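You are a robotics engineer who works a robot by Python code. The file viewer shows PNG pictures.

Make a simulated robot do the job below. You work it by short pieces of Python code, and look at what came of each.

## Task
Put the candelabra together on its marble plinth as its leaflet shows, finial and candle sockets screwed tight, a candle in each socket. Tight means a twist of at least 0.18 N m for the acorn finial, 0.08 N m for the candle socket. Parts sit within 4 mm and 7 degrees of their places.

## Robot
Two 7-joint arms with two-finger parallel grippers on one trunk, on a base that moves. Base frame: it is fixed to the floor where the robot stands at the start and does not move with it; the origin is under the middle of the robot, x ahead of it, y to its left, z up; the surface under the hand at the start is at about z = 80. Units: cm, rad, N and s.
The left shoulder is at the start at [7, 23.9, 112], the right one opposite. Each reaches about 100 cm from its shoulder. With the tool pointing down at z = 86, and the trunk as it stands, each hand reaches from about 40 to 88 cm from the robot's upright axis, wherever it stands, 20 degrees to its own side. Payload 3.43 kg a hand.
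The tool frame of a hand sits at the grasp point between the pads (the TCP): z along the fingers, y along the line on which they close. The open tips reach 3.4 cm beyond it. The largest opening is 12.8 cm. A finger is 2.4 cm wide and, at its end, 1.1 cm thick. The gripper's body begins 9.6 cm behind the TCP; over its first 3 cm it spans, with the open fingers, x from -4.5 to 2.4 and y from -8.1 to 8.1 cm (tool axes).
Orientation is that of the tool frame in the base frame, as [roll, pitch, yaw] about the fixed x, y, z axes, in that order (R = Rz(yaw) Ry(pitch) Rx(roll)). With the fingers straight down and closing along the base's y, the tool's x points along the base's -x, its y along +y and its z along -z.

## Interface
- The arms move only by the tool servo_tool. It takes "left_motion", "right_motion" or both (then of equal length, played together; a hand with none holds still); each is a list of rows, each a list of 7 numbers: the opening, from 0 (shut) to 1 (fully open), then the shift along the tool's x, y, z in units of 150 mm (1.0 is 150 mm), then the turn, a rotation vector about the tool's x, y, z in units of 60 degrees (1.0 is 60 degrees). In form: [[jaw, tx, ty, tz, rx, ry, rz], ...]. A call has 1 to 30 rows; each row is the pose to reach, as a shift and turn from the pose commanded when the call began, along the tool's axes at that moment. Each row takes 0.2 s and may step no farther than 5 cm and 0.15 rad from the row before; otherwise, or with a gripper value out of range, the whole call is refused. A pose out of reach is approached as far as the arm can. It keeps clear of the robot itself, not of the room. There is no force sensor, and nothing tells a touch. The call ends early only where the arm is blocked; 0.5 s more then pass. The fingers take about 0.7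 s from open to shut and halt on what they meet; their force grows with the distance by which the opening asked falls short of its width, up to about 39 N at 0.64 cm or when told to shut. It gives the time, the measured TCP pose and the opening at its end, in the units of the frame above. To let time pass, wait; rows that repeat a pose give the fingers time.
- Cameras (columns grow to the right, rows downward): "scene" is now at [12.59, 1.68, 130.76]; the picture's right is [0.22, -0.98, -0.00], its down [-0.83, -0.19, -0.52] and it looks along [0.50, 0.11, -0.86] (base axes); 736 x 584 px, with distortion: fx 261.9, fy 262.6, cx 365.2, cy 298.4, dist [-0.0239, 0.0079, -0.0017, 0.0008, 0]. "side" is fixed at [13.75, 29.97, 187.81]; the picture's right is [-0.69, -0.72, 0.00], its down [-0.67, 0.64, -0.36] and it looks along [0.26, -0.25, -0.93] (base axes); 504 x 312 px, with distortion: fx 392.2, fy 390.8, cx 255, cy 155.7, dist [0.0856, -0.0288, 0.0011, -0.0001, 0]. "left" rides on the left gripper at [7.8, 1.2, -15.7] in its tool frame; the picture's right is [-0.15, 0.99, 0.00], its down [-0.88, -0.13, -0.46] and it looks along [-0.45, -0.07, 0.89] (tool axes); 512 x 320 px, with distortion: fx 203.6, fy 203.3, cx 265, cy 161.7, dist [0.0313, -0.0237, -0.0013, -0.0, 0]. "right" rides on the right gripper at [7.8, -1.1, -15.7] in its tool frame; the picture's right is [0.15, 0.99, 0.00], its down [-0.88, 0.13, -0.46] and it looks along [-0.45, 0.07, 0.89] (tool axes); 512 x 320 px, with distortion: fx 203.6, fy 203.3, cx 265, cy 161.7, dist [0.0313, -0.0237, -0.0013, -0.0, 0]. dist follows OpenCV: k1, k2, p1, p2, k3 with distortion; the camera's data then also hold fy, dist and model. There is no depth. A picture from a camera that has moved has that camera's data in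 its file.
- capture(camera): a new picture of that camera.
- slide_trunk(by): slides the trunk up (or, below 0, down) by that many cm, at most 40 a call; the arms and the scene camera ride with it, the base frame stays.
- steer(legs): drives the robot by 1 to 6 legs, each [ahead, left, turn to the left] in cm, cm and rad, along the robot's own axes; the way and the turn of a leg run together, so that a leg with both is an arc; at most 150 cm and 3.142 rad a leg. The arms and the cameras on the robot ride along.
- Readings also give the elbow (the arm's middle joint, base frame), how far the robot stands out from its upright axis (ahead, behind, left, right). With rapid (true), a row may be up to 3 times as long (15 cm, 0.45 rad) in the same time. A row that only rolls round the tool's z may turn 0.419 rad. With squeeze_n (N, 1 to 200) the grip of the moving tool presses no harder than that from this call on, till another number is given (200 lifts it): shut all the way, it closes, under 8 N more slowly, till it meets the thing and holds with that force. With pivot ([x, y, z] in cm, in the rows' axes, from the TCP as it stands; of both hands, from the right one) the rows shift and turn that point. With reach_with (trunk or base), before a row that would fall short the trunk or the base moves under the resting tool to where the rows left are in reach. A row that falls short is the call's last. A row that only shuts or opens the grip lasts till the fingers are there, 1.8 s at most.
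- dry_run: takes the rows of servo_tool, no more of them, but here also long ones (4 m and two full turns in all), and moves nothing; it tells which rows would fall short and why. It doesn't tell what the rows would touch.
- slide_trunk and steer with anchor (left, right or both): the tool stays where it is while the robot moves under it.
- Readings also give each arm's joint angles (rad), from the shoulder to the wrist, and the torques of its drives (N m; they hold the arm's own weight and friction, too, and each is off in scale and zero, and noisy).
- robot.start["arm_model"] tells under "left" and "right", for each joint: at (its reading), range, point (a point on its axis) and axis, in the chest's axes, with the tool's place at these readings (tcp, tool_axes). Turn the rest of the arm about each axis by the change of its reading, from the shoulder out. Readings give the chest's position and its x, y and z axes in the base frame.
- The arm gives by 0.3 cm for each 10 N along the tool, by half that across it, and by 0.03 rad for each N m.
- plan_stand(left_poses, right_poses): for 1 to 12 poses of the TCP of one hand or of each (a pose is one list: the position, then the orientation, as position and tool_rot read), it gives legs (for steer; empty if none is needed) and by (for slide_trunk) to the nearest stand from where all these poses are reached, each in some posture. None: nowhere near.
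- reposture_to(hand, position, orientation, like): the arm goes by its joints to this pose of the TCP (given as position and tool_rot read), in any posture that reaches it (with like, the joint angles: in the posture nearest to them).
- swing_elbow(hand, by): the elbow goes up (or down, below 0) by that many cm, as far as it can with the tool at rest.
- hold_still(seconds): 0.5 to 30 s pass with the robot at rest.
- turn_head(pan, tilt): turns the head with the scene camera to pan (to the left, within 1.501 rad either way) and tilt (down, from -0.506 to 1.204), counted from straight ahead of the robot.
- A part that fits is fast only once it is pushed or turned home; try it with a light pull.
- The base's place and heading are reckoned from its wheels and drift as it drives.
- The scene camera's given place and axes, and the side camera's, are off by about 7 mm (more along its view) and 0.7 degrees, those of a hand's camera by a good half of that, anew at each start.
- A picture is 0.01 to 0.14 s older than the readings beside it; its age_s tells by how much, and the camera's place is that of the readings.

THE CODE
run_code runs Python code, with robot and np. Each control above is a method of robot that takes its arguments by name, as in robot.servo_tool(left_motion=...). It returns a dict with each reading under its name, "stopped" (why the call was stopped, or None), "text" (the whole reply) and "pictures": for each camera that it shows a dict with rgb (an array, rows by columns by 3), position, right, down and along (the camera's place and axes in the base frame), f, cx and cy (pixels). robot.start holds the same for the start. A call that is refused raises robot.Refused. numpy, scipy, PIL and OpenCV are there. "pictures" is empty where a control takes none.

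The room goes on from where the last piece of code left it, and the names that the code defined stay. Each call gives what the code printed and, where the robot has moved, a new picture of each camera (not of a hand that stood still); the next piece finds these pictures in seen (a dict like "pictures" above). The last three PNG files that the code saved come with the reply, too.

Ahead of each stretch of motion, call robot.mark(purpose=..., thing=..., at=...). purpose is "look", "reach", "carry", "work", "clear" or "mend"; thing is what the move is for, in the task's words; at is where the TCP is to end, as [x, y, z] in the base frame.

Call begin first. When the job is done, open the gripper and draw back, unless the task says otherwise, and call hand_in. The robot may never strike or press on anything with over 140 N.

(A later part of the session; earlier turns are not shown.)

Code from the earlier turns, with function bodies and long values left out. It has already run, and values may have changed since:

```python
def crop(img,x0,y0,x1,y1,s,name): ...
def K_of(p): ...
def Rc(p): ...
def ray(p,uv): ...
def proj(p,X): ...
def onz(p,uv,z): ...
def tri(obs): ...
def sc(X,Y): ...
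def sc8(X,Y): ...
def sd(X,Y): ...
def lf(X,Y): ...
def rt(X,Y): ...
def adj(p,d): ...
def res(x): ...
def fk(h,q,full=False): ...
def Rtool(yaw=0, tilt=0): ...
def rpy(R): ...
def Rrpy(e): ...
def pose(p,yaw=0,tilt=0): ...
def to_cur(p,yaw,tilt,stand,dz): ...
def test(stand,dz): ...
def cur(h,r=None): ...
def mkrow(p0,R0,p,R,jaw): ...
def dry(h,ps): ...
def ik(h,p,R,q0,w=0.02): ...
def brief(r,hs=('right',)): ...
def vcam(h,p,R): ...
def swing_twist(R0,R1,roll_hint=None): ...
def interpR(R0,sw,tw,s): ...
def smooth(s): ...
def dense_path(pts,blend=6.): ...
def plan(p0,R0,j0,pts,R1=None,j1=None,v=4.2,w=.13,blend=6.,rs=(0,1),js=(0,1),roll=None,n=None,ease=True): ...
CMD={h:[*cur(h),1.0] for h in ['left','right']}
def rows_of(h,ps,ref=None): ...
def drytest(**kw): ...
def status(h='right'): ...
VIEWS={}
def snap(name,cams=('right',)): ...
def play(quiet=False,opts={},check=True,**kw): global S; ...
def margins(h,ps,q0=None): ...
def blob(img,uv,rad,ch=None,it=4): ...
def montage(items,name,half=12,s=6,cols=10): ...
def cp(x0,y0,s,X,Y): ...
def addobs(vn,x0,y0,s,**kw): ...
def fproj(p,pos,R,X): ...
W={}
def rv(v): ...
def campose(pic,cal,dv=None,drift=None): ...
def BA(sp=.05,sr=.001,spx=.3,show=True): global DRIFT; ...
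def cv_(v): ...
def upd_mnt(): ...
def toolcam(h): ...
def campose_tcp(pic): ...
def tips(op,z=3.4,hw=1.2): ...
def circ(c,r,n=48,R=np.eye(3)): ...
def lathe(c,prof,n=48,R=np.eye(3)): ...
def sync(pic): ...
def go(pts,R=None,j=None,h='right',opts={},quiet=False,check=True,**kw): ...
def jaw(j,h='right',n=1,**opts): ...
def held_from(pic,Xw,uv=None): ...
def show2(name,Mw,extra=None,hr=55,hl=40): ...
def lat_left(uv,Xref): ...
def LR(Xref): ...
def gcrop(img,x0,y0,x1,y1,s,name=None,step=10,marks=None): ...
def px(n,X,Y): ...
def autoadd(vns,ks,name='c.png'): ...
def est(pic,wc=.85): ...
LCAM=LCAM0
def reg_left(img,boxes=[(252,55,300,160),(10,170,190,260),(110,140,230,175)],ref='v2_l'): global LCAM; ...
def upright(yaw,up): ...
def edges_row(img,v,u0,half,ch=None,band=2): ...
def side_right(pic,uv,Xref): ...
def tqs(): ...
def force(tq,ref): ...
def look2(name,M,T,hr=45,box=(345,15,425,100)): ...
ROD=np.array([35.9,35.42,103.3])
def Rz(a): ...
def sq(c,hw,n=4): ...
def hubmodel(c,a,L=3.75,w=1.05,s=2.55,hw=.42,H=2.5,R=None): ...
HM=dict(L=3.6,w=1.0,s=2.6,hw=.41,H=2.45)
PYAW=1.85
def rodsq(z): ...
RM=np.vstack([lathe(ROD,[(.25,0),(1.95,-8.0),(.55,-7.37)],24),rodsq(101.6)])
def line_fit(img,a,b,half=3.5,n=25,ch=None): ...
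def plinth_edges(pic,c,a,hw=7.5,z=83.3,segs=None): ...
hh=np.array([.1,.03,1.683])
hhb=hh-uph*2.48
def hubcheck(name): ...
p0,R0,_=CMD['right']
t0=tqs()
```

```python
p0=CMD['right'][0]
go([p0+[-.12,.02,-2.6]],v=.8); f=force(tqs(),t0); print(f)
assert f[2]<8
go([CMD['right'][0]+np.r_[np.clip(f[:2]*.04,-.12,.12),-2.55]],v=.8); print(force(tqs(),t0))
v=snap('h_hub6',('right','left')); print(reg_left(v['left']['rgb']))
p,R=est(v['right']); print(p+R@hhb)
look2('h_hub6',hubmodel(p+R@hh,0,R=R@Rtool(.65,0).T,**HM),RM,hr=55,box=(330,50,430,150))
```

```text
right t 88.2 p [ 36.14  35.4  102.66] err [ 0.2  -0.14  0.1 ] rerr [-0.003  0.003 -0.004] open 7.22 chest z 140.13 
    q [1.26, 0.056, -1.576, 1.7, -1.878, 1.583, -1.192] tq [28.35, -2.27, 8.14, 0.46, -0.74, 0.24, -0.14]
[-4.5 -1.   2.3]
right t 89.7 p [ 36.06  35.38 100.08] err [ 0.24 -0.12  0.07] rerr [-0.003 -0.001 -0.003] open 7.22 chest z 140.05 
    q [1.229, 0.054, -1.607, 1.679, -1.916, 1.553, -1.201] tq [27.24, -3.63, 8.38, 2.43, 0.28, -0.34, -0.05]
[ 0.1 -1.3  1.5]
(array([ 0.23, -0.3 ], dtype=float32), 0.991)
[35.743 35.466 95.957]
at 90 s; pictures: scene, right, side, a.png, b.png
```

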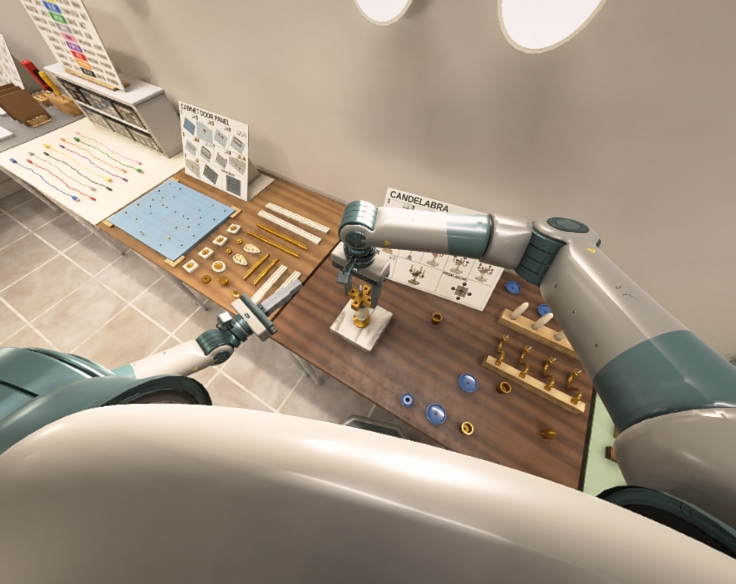

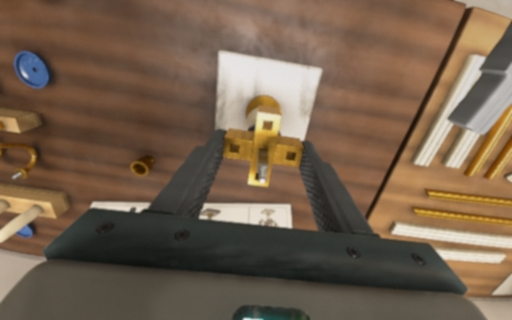

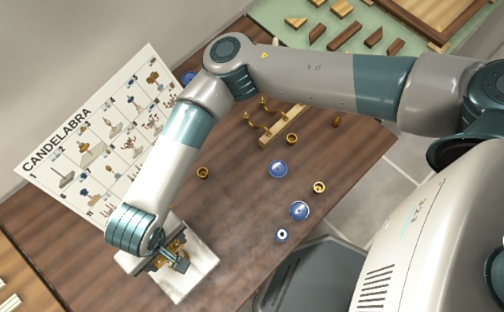

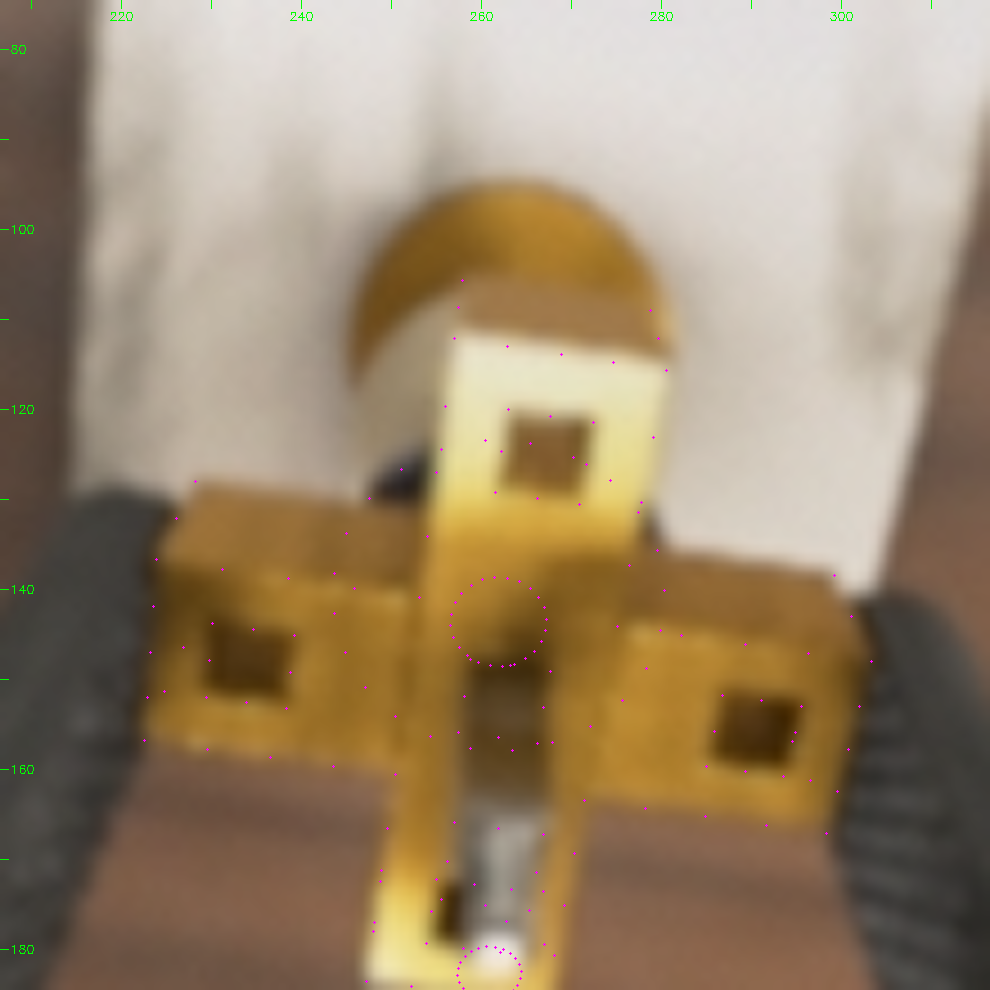

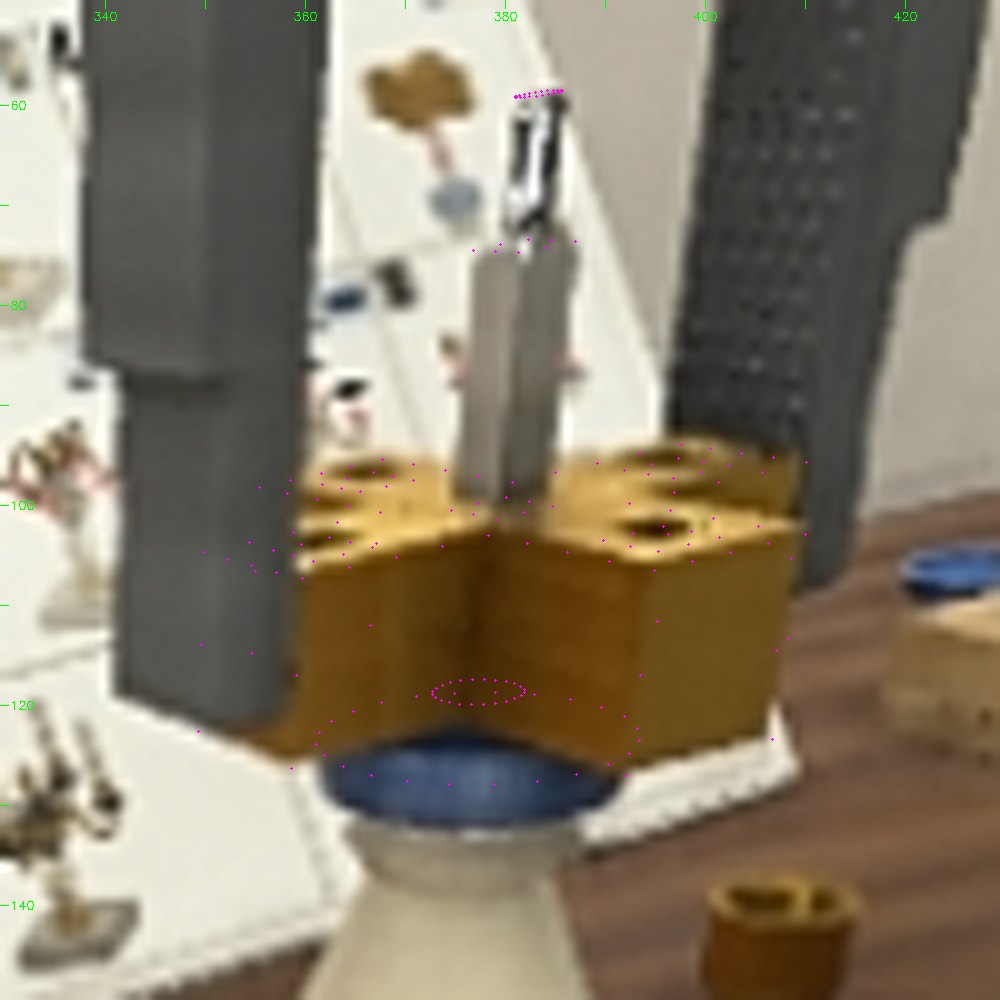

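```python
p0=CMD['right'][0]
robot.mark(purpose='clear',thing='brass hub',at=list(map(float,p0+[-4,0,4])))
jaw(9.0/12.8,squeeze_n=12)
CMD['right'][0]=CMD['right'][0]+[.1,-.05,0]; p0=CMD['right'][0]
Rb=Rtool(45,0); pb=np.r_[W['ball'][:2],84.6]
robot.mark(purpose='reach',thing='necked blue ball',at=list(map(float,pb)))
go([p0+[-3.5,0,6],[27,22,101],pb+[0,0,9],pb+[0,0,4.5]],Rb,5.8/12.8,blend=4,rs=(.3,.9),js=(.4,.8))
v=snap('a_ball',('right','left')); print(reg_left(v['left']['rgb']))
q=cv_('a_ball_r'); print(est(v['right'])[0]-CMD['right'][0])
BL=[(1.3,-3.4),(1.9,-1.3),(1.2,0),(.58,0)]
gcrop(v['right']['rgb'],215,85,315,185,10,'a.png',marks=proj(q,lathe(W['ball'],BL)))
gcrop(v['left']['rgb'],330,50,430,150,10,'b.png',marks=proj(LCAM,np.vstack([hubmodel(np.r_[ROD[:2],98.4],PYAW,**HM),RM])))
gcrop(VIEWS['g_foot_r']['rgb'],415,130,490,195,12,'c.png',marks=proj(cv_('g_foot_r'),lathe(W['ball'],BL)))
```

```text
right t 90.5 p [ 35.92  35.52 100.08] err [0.1  0.02 0.07] rerr [-0.004 -0.001 -0.003] open 9.04 chest z 140.05 
    q [1.229, 0.052, -1.607, 1.676, -1.916, 1.552, -1.201] tq [26.49, -2.65, 7.83, 2.42, 0.35, 0.24, 0.01]
right t 93.4 p [21.98 11.86 89.06] err [-0.42  0.26 -0.04] rerr [ 0.     0.    -0.005] open 6.01 chest z 140.07 
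    q [1.045, 0.365, -2.033, 2.297, -2.372, 1.473, -1.477] tq [20.1, 0.11, 4.18, 5.51, 0.38, 0.15, -0.11]
(array([ 0.26, -0.3 ], dtype=float32), 0.992)
[-0.486  0.123 -0.051]
at 93 s; pictures: scene, right, side, a.png, b.png, c.png
```

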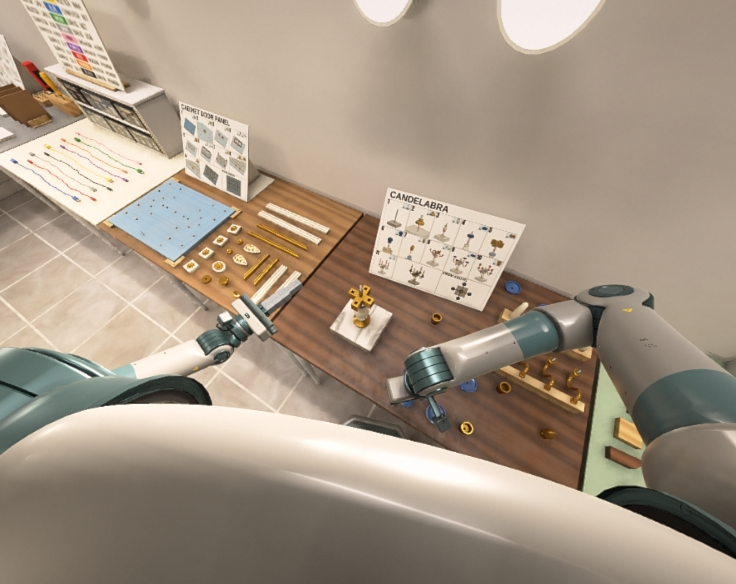

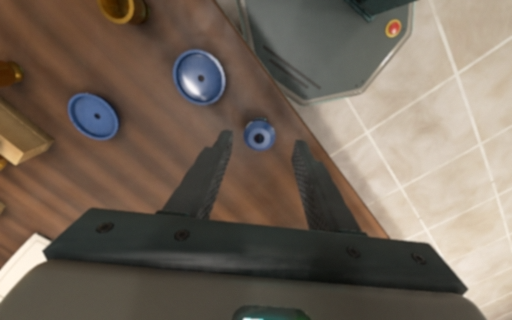

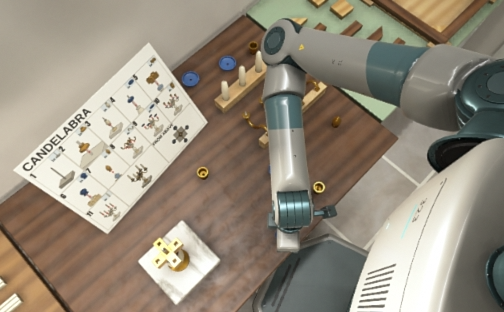

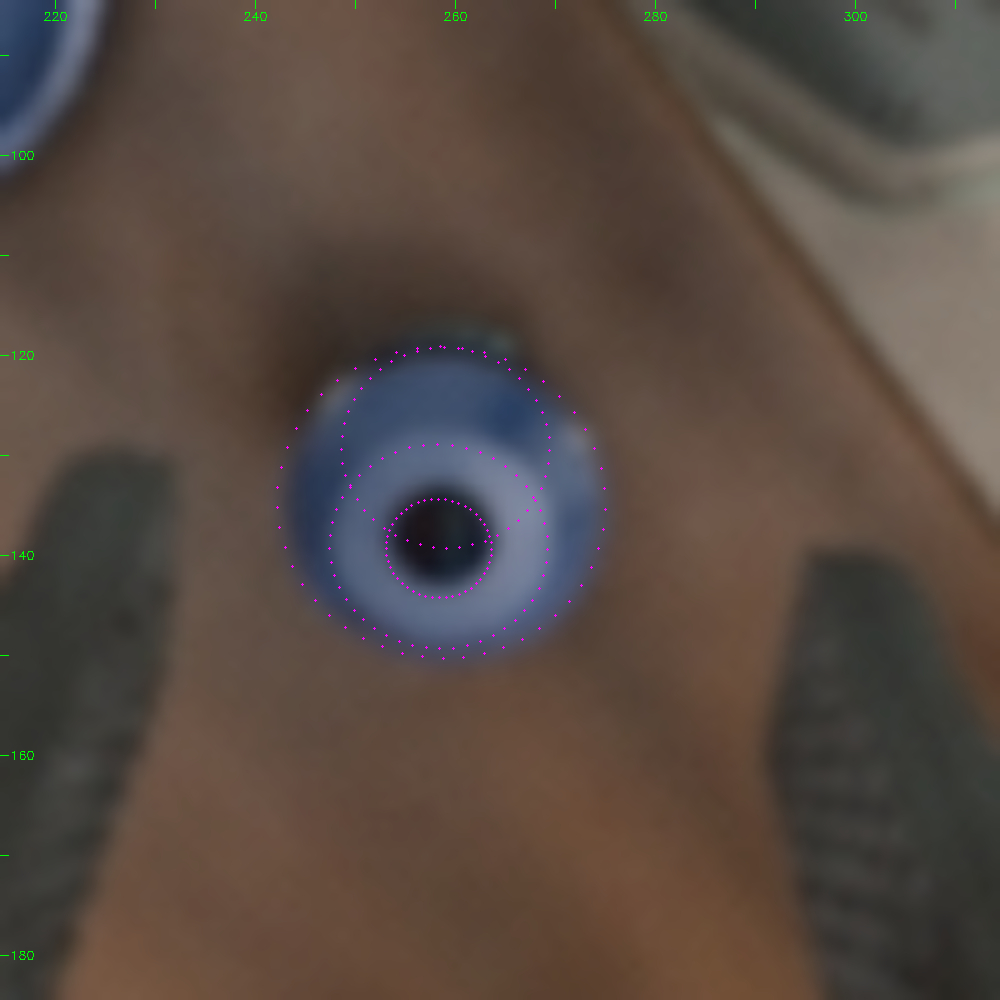

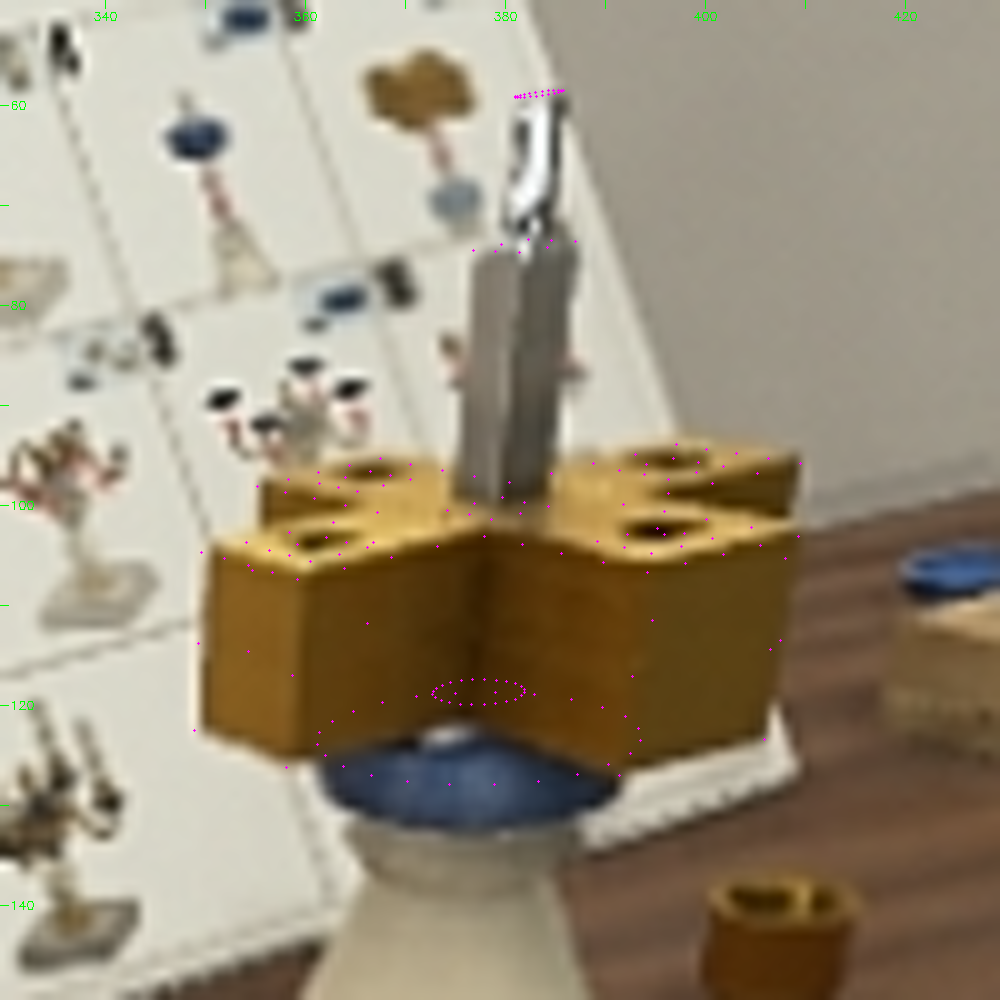

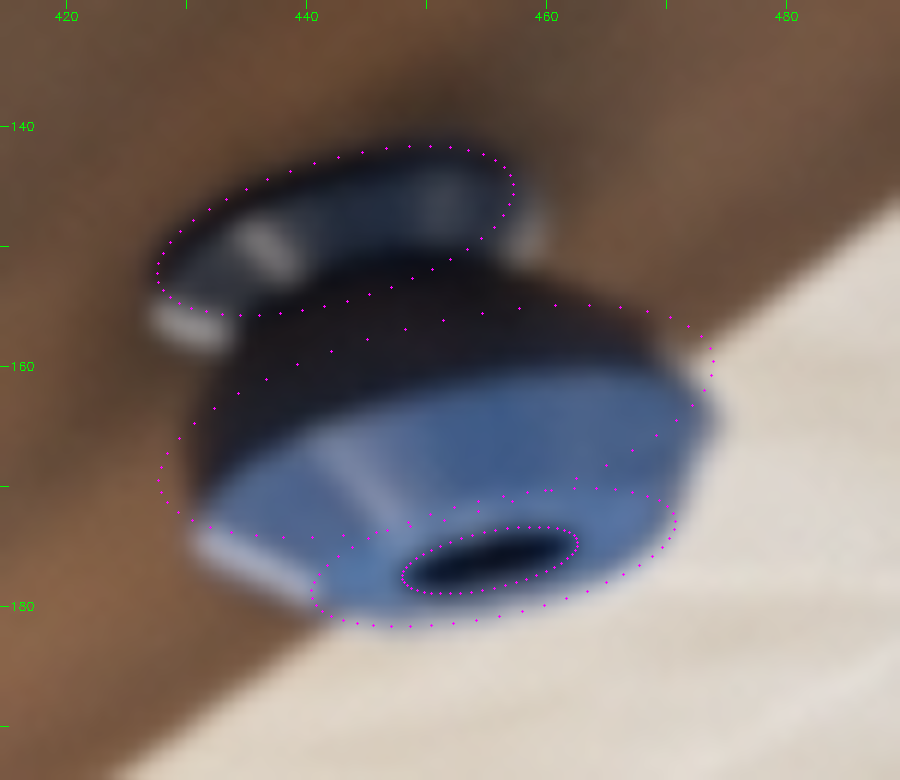

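```python
def rel_target(pic,uv,z):
    "offset from the TCP (as this picture has it) to the point seen at uv on the level z"
    X=onz(cv_(pic),uv,z); p,R=campose_tcp(pic); return X,X-p
uv=blob(v['right']['rgb'],(258.6,138),8,2); X,dX=rel_target(v['right'],uv,83.31); print(uv,X,dX)
go([CMD['right'][0]+np.r_[dX[:2]*.85,84.5-89.06]],v=1.8,j=5.2/12.8)
jaw(0,squeeze_n=12)
v=snap('g_ball',('right',)); p,R=est(v['right'],.6); print(p)
uv=blob(v['right']['rgb'],proj(cv_(v['right']),W['ball']),9,2); print(uv)
hl=held_from(v['right'],W['ball'],uv); upl=R.T@np.array([0,0,1.]); hlb=hl-upl*3.4
Rp=upright(52,upl); pt=ROD+[0,0,1.0]-Rp@hlb
robot.mark(purpose='carry',thing='necked blue ball',at=list(map(float,ROD*[1,1,0]+[0,0,98.45]-Rp@hlb)))
p0=CMD['right'][0]
go([p0+[1,1,12],pt+[-3.5,-9,2.5],pt+[0,0,2.5],pt],Rp,blend=6,v=4)
v=snap('h_ball',('right','left')); print(reg_left(v['left']['rgb']))
p,R=campose_tcp(v['right']); print(p+R@hl,p+R@hlb, p-CMD['right'][0])
BL=[(1.4,0),(1.4,.45),(1.82,1.7),(1.82,2.6),(.58,3.4)]
HUBM=hubmodel(np.r_[ROD[:2],98.45],PYAW,**HM)
RM=np.vstack([lathe(ROD,[(.25,0)],24),rodsq(101.6),HUBM])
look2('h_ball',lathe(p+R@hlb,BL),RM)
```

```text
[258.396 138.057] [22.298 11.476 83.31 ] [ 0.399 -0.226 -5.737]
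right t 95.0 p [22.64 11.41 84.56] err [-0.1  -0.    0.02] rerr [ 0.    -0.005 -0.006] open 5.4 chest z 140.07 
    q [0.997, 0.379, -2.073, 2.197, -2.442, 1.398, -1.525] tq [19.47, 0.85, 4.12, 5.42, 0.23, 0.25, -0.06]
right t 96.8 p [22.6  11.43 84.54] err [-0.14  0.02  0.  ] rerr [-0.004 -0.003 -0.005] open 3.4 chest z 140.07 
    q [0.997, 0.377, -2.072, 2.194, -2.435, 1.4, -1.527] tq [19.93, -0.36, 4.89, 5.86, 0.49, 0.13, -0.06]
[22.594 11.411 84.622]
[262.42  154.474]
held [-0.005  0.285  1.35 ] -> [0.023 0.015 1.351]
right t 100.2 p [ 35.95  35.62 109.08] err [0.03 0.19 0.03] rerr [ 0.003  0.002 -0.003] open 3.4 chest z 140.11 
    q [1.456, 0.049, -1.637, 1.751, -1.7, 1.522, -1.986] tq [27.28, -1.12, 8.44, 1.04, 0.36, 0.07, -0.04]
(array([ 0.16, -0.28], dtype=float32), 0.993)
[ 35.885  35.547 107.754] [ 35.879  35.553 104.354] [-0.012  0.125  0.054]
at 100 s; pictures: scene, right, left, side, a.png, b.png
```

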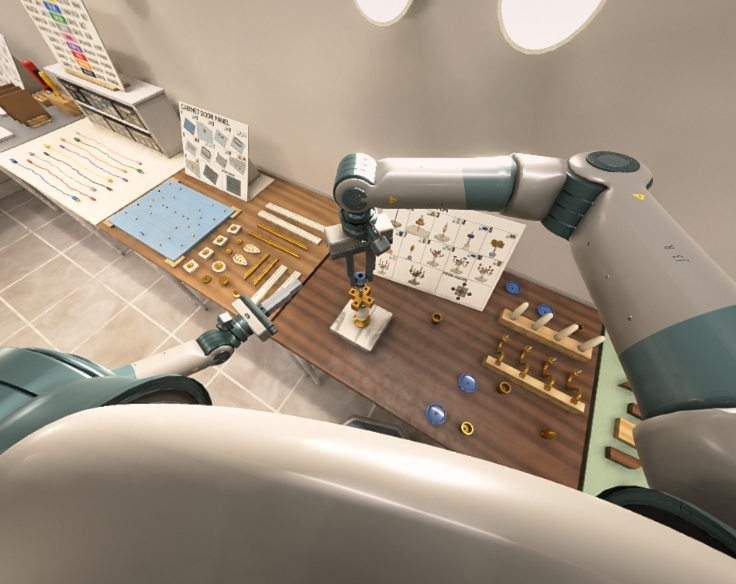

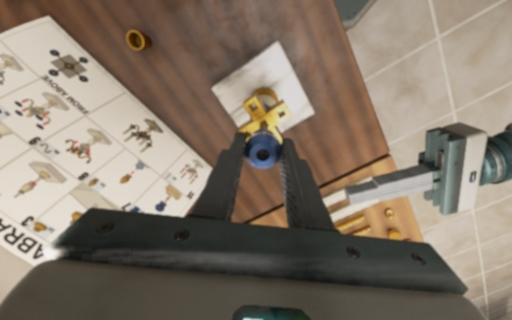

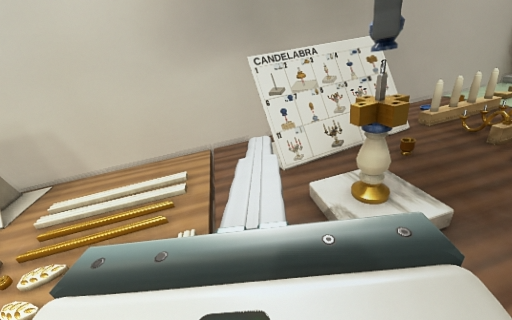

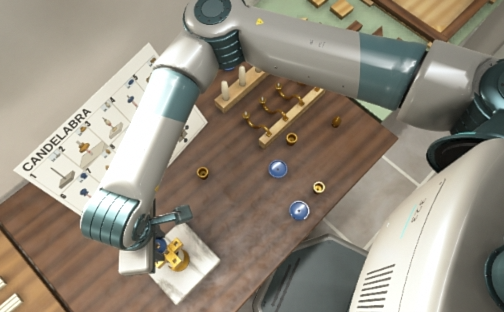

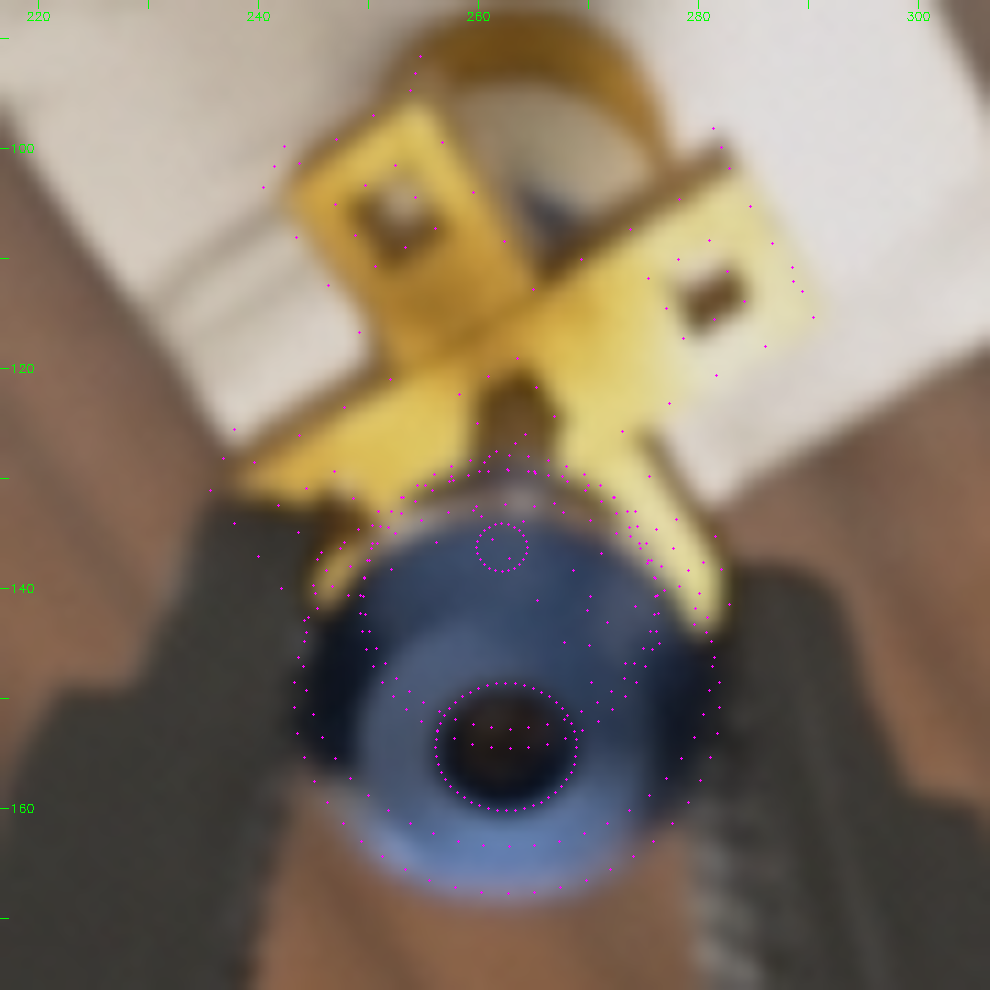

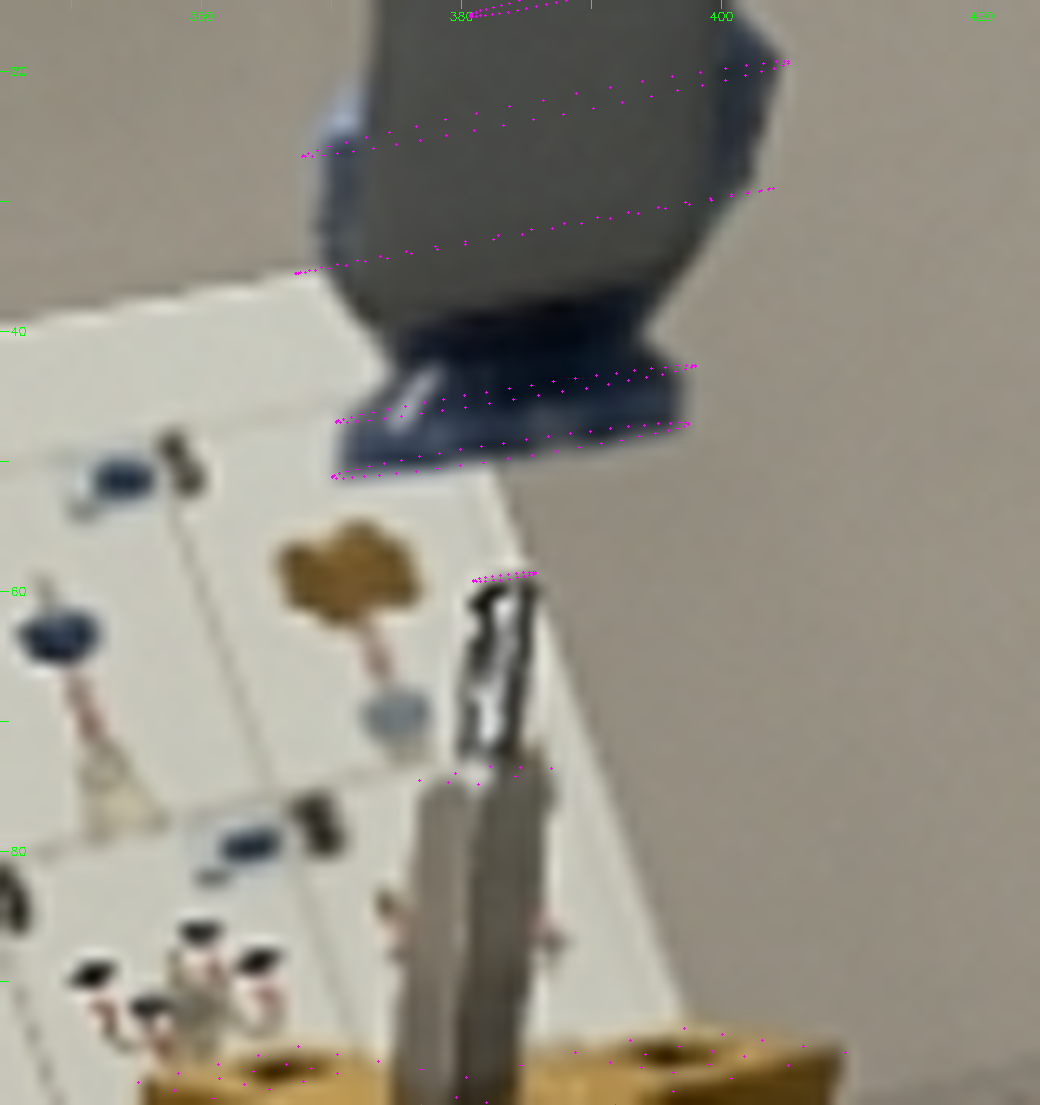

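```python
p0=CMD['right'][0]; d=np.array([-.02,-.08,0])
go([p0+d+[0,0,-.8],p0+d+[0,0,-2.4]],v=.8,blend=.6)
v=snap('h_ball2',('right','left')); print(reg_left(v['left']['rgb']))
p,R=campose_tcp(v['right']); print(p+R@hl,p+R@hlb)
look2('h_ball2',lathe(p+R@hlb,BL),RM)
```

```text
right t 101.7 p [ 35.87  35.4  106.6 ] err [-0.03  0.05 -0.05] rerr [ 0.004  0.001 -0.003] open 3.4 chest z 140.11 
    q [1.422, 0.052, -1.667, 1.742, -1.738, 1.496, -1.99] tq [27.31, -2.2, 8.08, 0.09, 0.28, 0.0, -0.16]
(array([ 0.25, -0.29], dtype=float32), 0.991)
[ 35.903  35.455 105.349] [ 35.898  35.468 101.949]
at 102 s; pictures: scene, right, side, a.png, b.png
```

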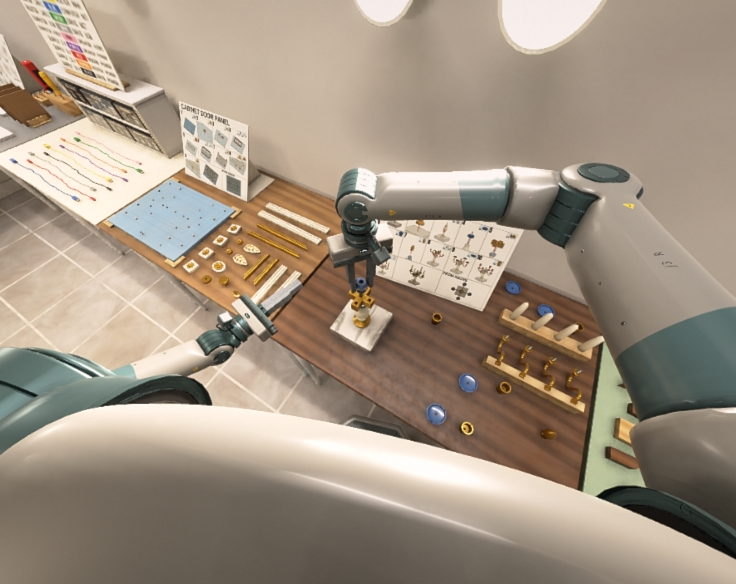

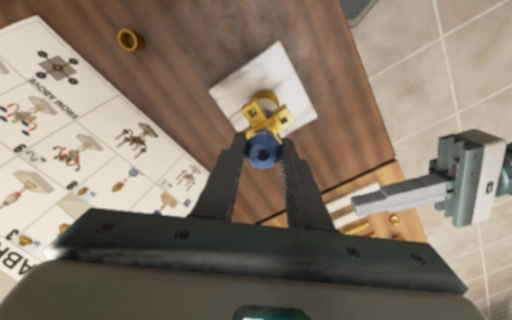

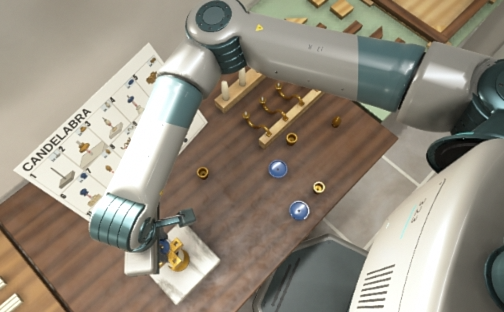

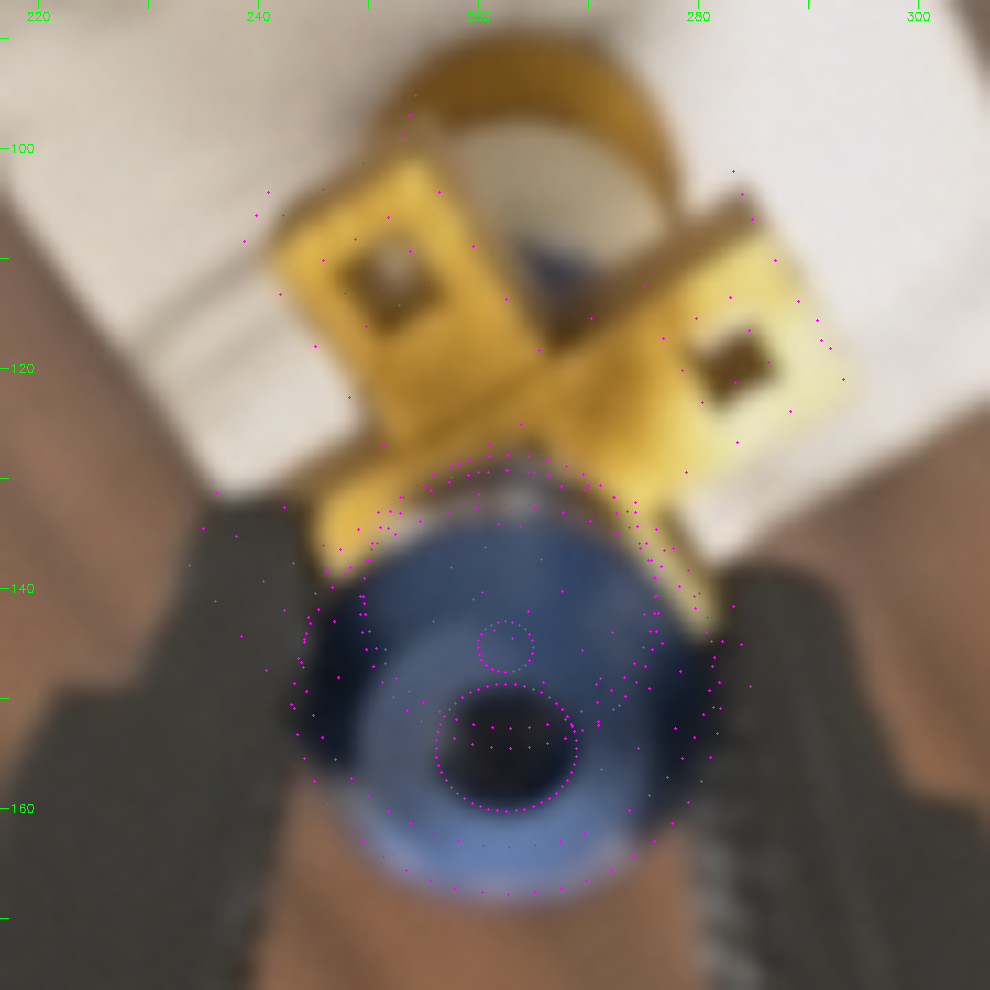

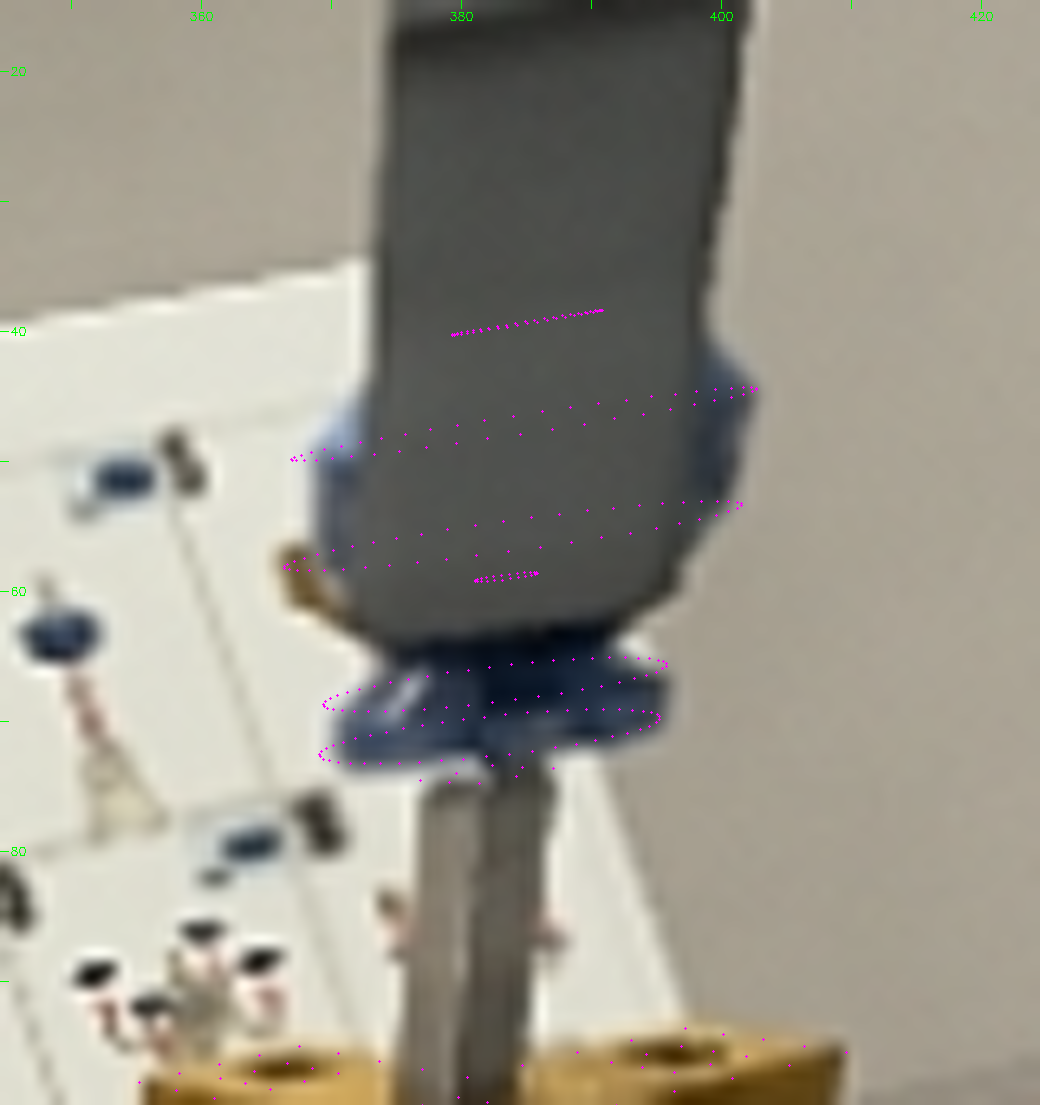

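```python
t0=tqs(); e0=cur('right')[0]-CMD['right'][0]; p0=CMD['right'][0]
go([p0+[-.02,.05,-.1],p0+[-.02,.05,-1.0]],v=.4,blend=.05)
e1=cur('right')[0]-CMD['right'][0]; f=force(tqs(),t0); print(f,e1-e0)
assert f[2]<6 and e1[2]-e0[2]<.3
go([CMD['right'][0]+np.r_[np.clip(f[:2]*.03,-.1,.1),-2.42]],v=.8); print(force(tqs(),t0))
p0=CMD['right'][0]
robot.mark(purpose='clear',thing='necked blue ball',at=list(map(float,p0+[-1,-3,6])))
jaw(5.2/12.8,squeeze_n=12); p0=CMD['right'][0]
Rn=Rtool(20,0); pn=np.r_[W['finial'][:2],84.5]
robot.mark(purpose='reach',thing='acorn finial',at=list(map(float,pn)))
go([p0+[0,-.5,6.5],[38,12,106],pn+[1.5,3,13],pn+[0,0,6.2]],Rn,5.0/12.8,blend=5,rs=(.15,.9))
v=snap('a_fin',('right','left')); print(reg_left(v['left']['rgb']))
q=cv_('a_fin_r'); print(est(v['right'])[0]-CMD['right'][0])
FN=[(1.1,-5.1),(1.25,-3),(.2,0)]
gcrop(v['right']['rgb'],215,85,315,185,10,'a.png',marks=proj(q,lathe(W['finial'],FN,24)))
gcrop(v['left']['rgb'],330,50,430,150,10,'b.png',marks=proj(LCAM,np.vstack([lathe(np.r_[ROD[:2],98.45],BL),lathe(ROD,[(.25,0)],24)])))
gcrop(VIEWS['g_vase_r']['rgb'],220,165,280,225,14,'c.png',marks=proj(cv_('g_vase_r'),lathe(W['finial'],FN,24)))
```

```text
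right t 103.0 p [ 35.92  35.37 105.71] err [ 0.04 -0.03  0.06] rerr [ 0.004  0.001 -0.003] open 3.4 chest z 140.11 
    q [1.41, 0.051, -1.677, 1.737, -1.752, 1.485, -1.991] tq [27.71, -0.73, 8.35, 0.82, 0.23, 0.21, -0.12]
[-0.5  0.9 -1.3] [ 0.07 -0.08  0.11]
right t 104.5 p [ 35.93  35.42 103.21] err [ 0.06 -0.01 -0.02] rerr [ 0.004  0.001 -0.003] open 3.4 chest z 140.12 
    q [1.377, 0.047, -1.705, 1.712, -1.787, 1.459, -2.002] tq [26.27, -2.39, 6.66, 0.72, 0.21, 0.15, -0.09]
[0.1 0.7 2.6]
right t 105.1 p [ 36.12  35.41 103.1 ] err [ 0.25 -0.02 -0.13] rerr [ 0.001  0.001 -0.003] open 5.19 chest z 140.1 
    q [1.375, 0.047, -1.707, 1.709, -1.787, 1.459, -2.004] tq [27.26, -2.47, 7.67, 1.53, 0.36, 0.16, -0.04]
right t 109.8 p [ 34.89 -24.12  90.69] err [-0.01  0.04 -0.01] rerr [ 0.002  0.001 -0.004] open 5.14 chest z 139.96 
    q [1.026, 1.485, -1.96, 2.292, -2.327, 0.956, -2.07] tq [8.65, 11.34, 3.75, 3.83, 0.39, 0.21, -0.04]
(array([-0.15, -0.14], dtype=float32), 0.996)
[-0.08   0.037  0.067]
at 110 s; pictures: scene, right, left, side, a.png, b.png, c.png
```

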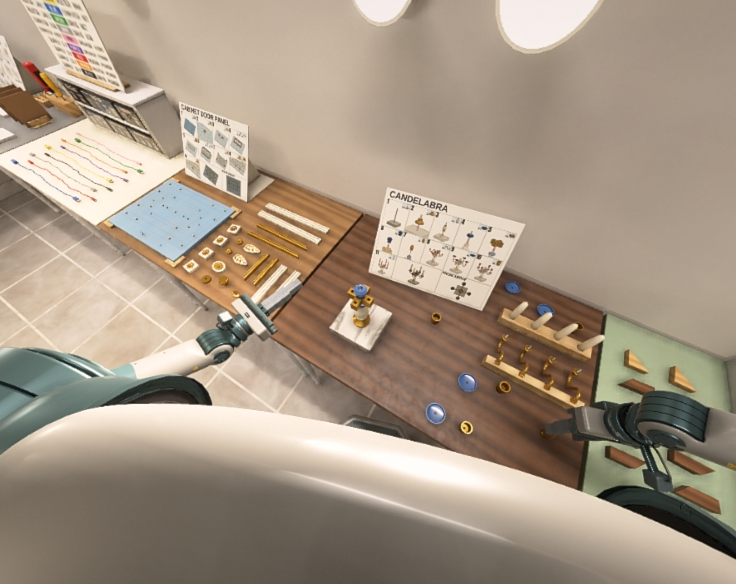

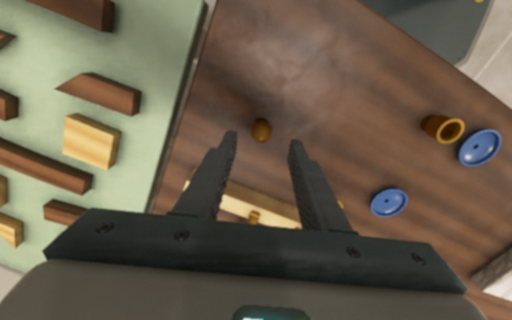

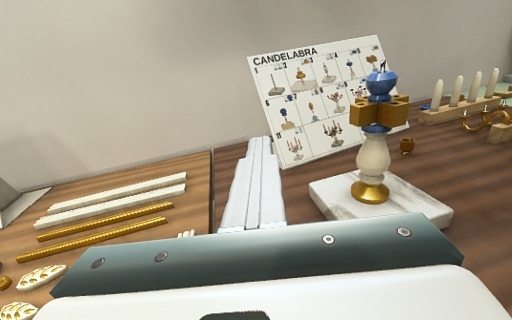

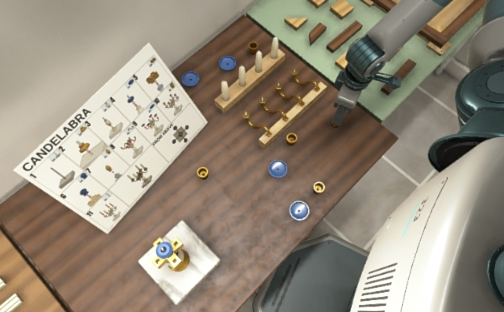

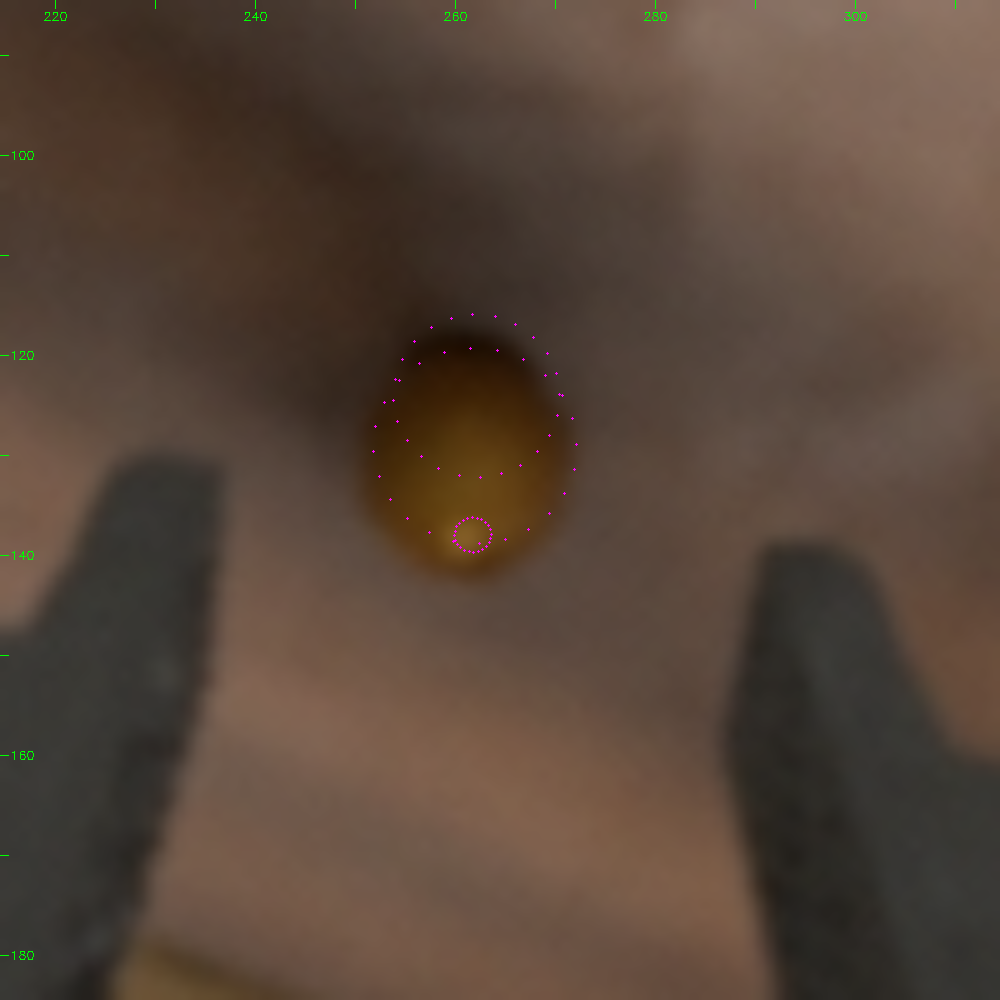

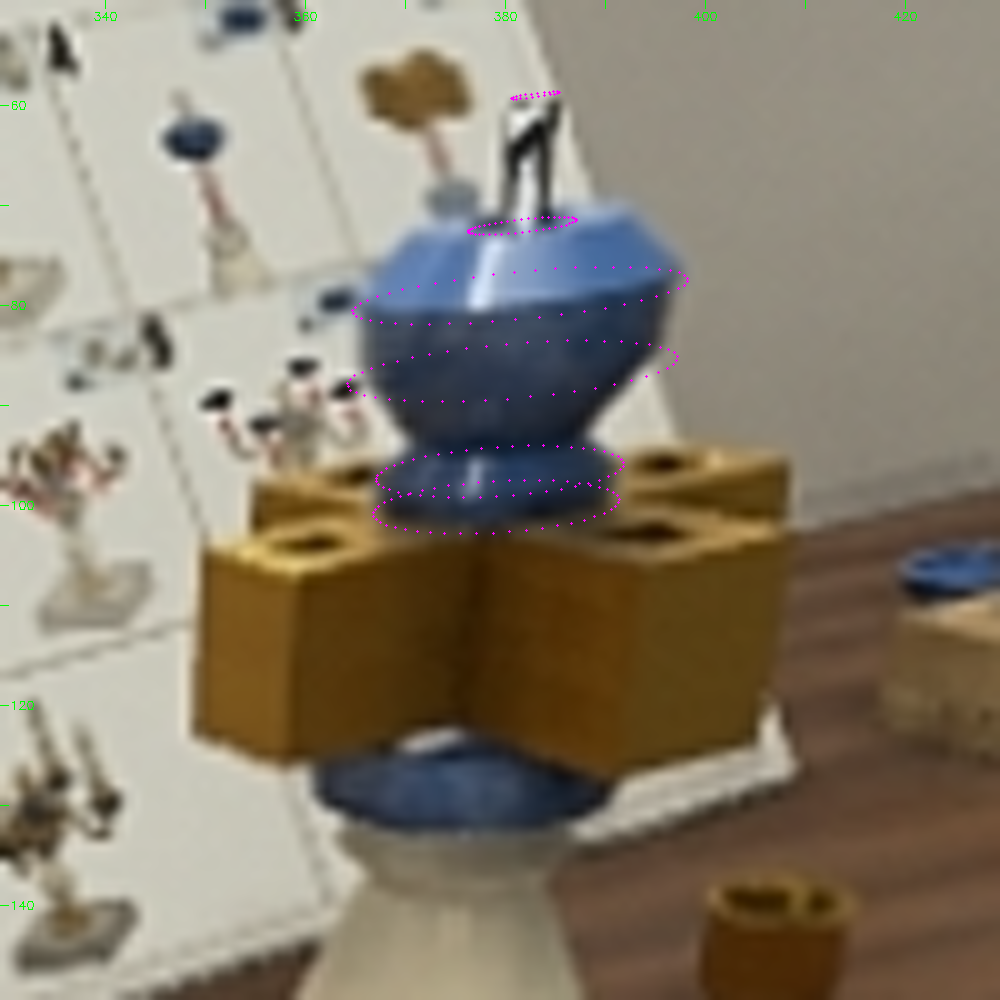

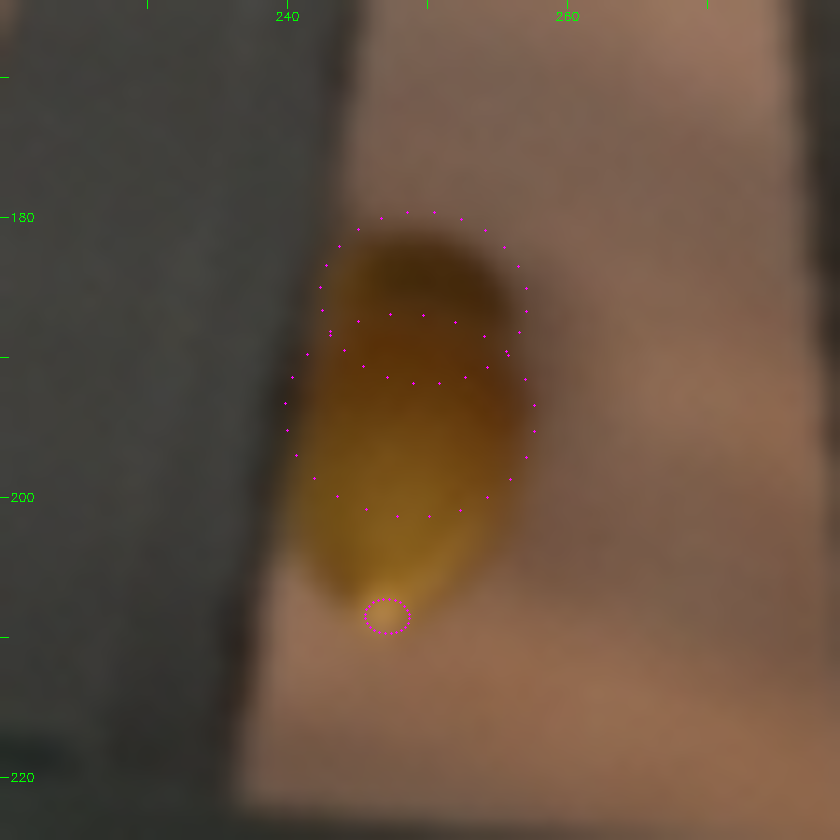

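```python
X,dX=rel_target(v['right'],(261.2,138.3),85.01); print(X,dX)
go([CMD['right'][0]+np.r_[dX[:2],84.7-90.7]],v=1.8,j=4.2/12.8)
jaw(0,squeeze_n=12)
v=snap('g_fin',('right',)); p,R=est(v['right'],.6); print(p)
upn=R.T@np.array([0,0,1.]); hn=R.T@(np.r_[X[:2],79.92]-p); print(hn)
def ell(r,zc,c,n=9): return [(r*np.sqrt(1-t*t),zc+c*t) for t in np.linspace(-.6,.96,n)]
FN=[(1.0,0),(1.0,.6),(1.28,2.75),(.2,5.08)]
gcrop(v['right']['rgb'],225,110,305,190,12,'c.png',marks=proj(toolcam('right'),lathe(hn,FN,24,R=np.diag([1,-1,-1.]))))
```

```text
[ 34.966 -24.203  85.01 ] [ 0.153 -0.081 -5.77 ]
right t 112.3 p [ 34.94 -24.17  84.57] err [-0.12  0.07 -0.13] rerr [ 0.004 -0.004 -0.004] open 4.28 chest z 140.27 
    q [0.974, 1.372, -2.047, 2.149, -2.442, 0.834, -1.972] tq [9.38, 11.11, 3.01, 3.36, 0.28, 0.24, -0.05]
right t 113.8 p [ 34.99 -24.16  84.52] err [-0.07  0.08 -0.18] rerr [ 0.002  0.001 -0.005] open 2.69 chest z 140.27 
    q [0.974, 1.368, -2.046, 2.145, -2.436, 0.838, -1.976] tq [10.19, 11.67, 3.01, 3.14, 0.44, 0.23, -0.17]
[ 35.025 -24.221  84.542]
[0.051 0.022 4.622]
at 114 s; pictures: scene, right, side, c.png
```

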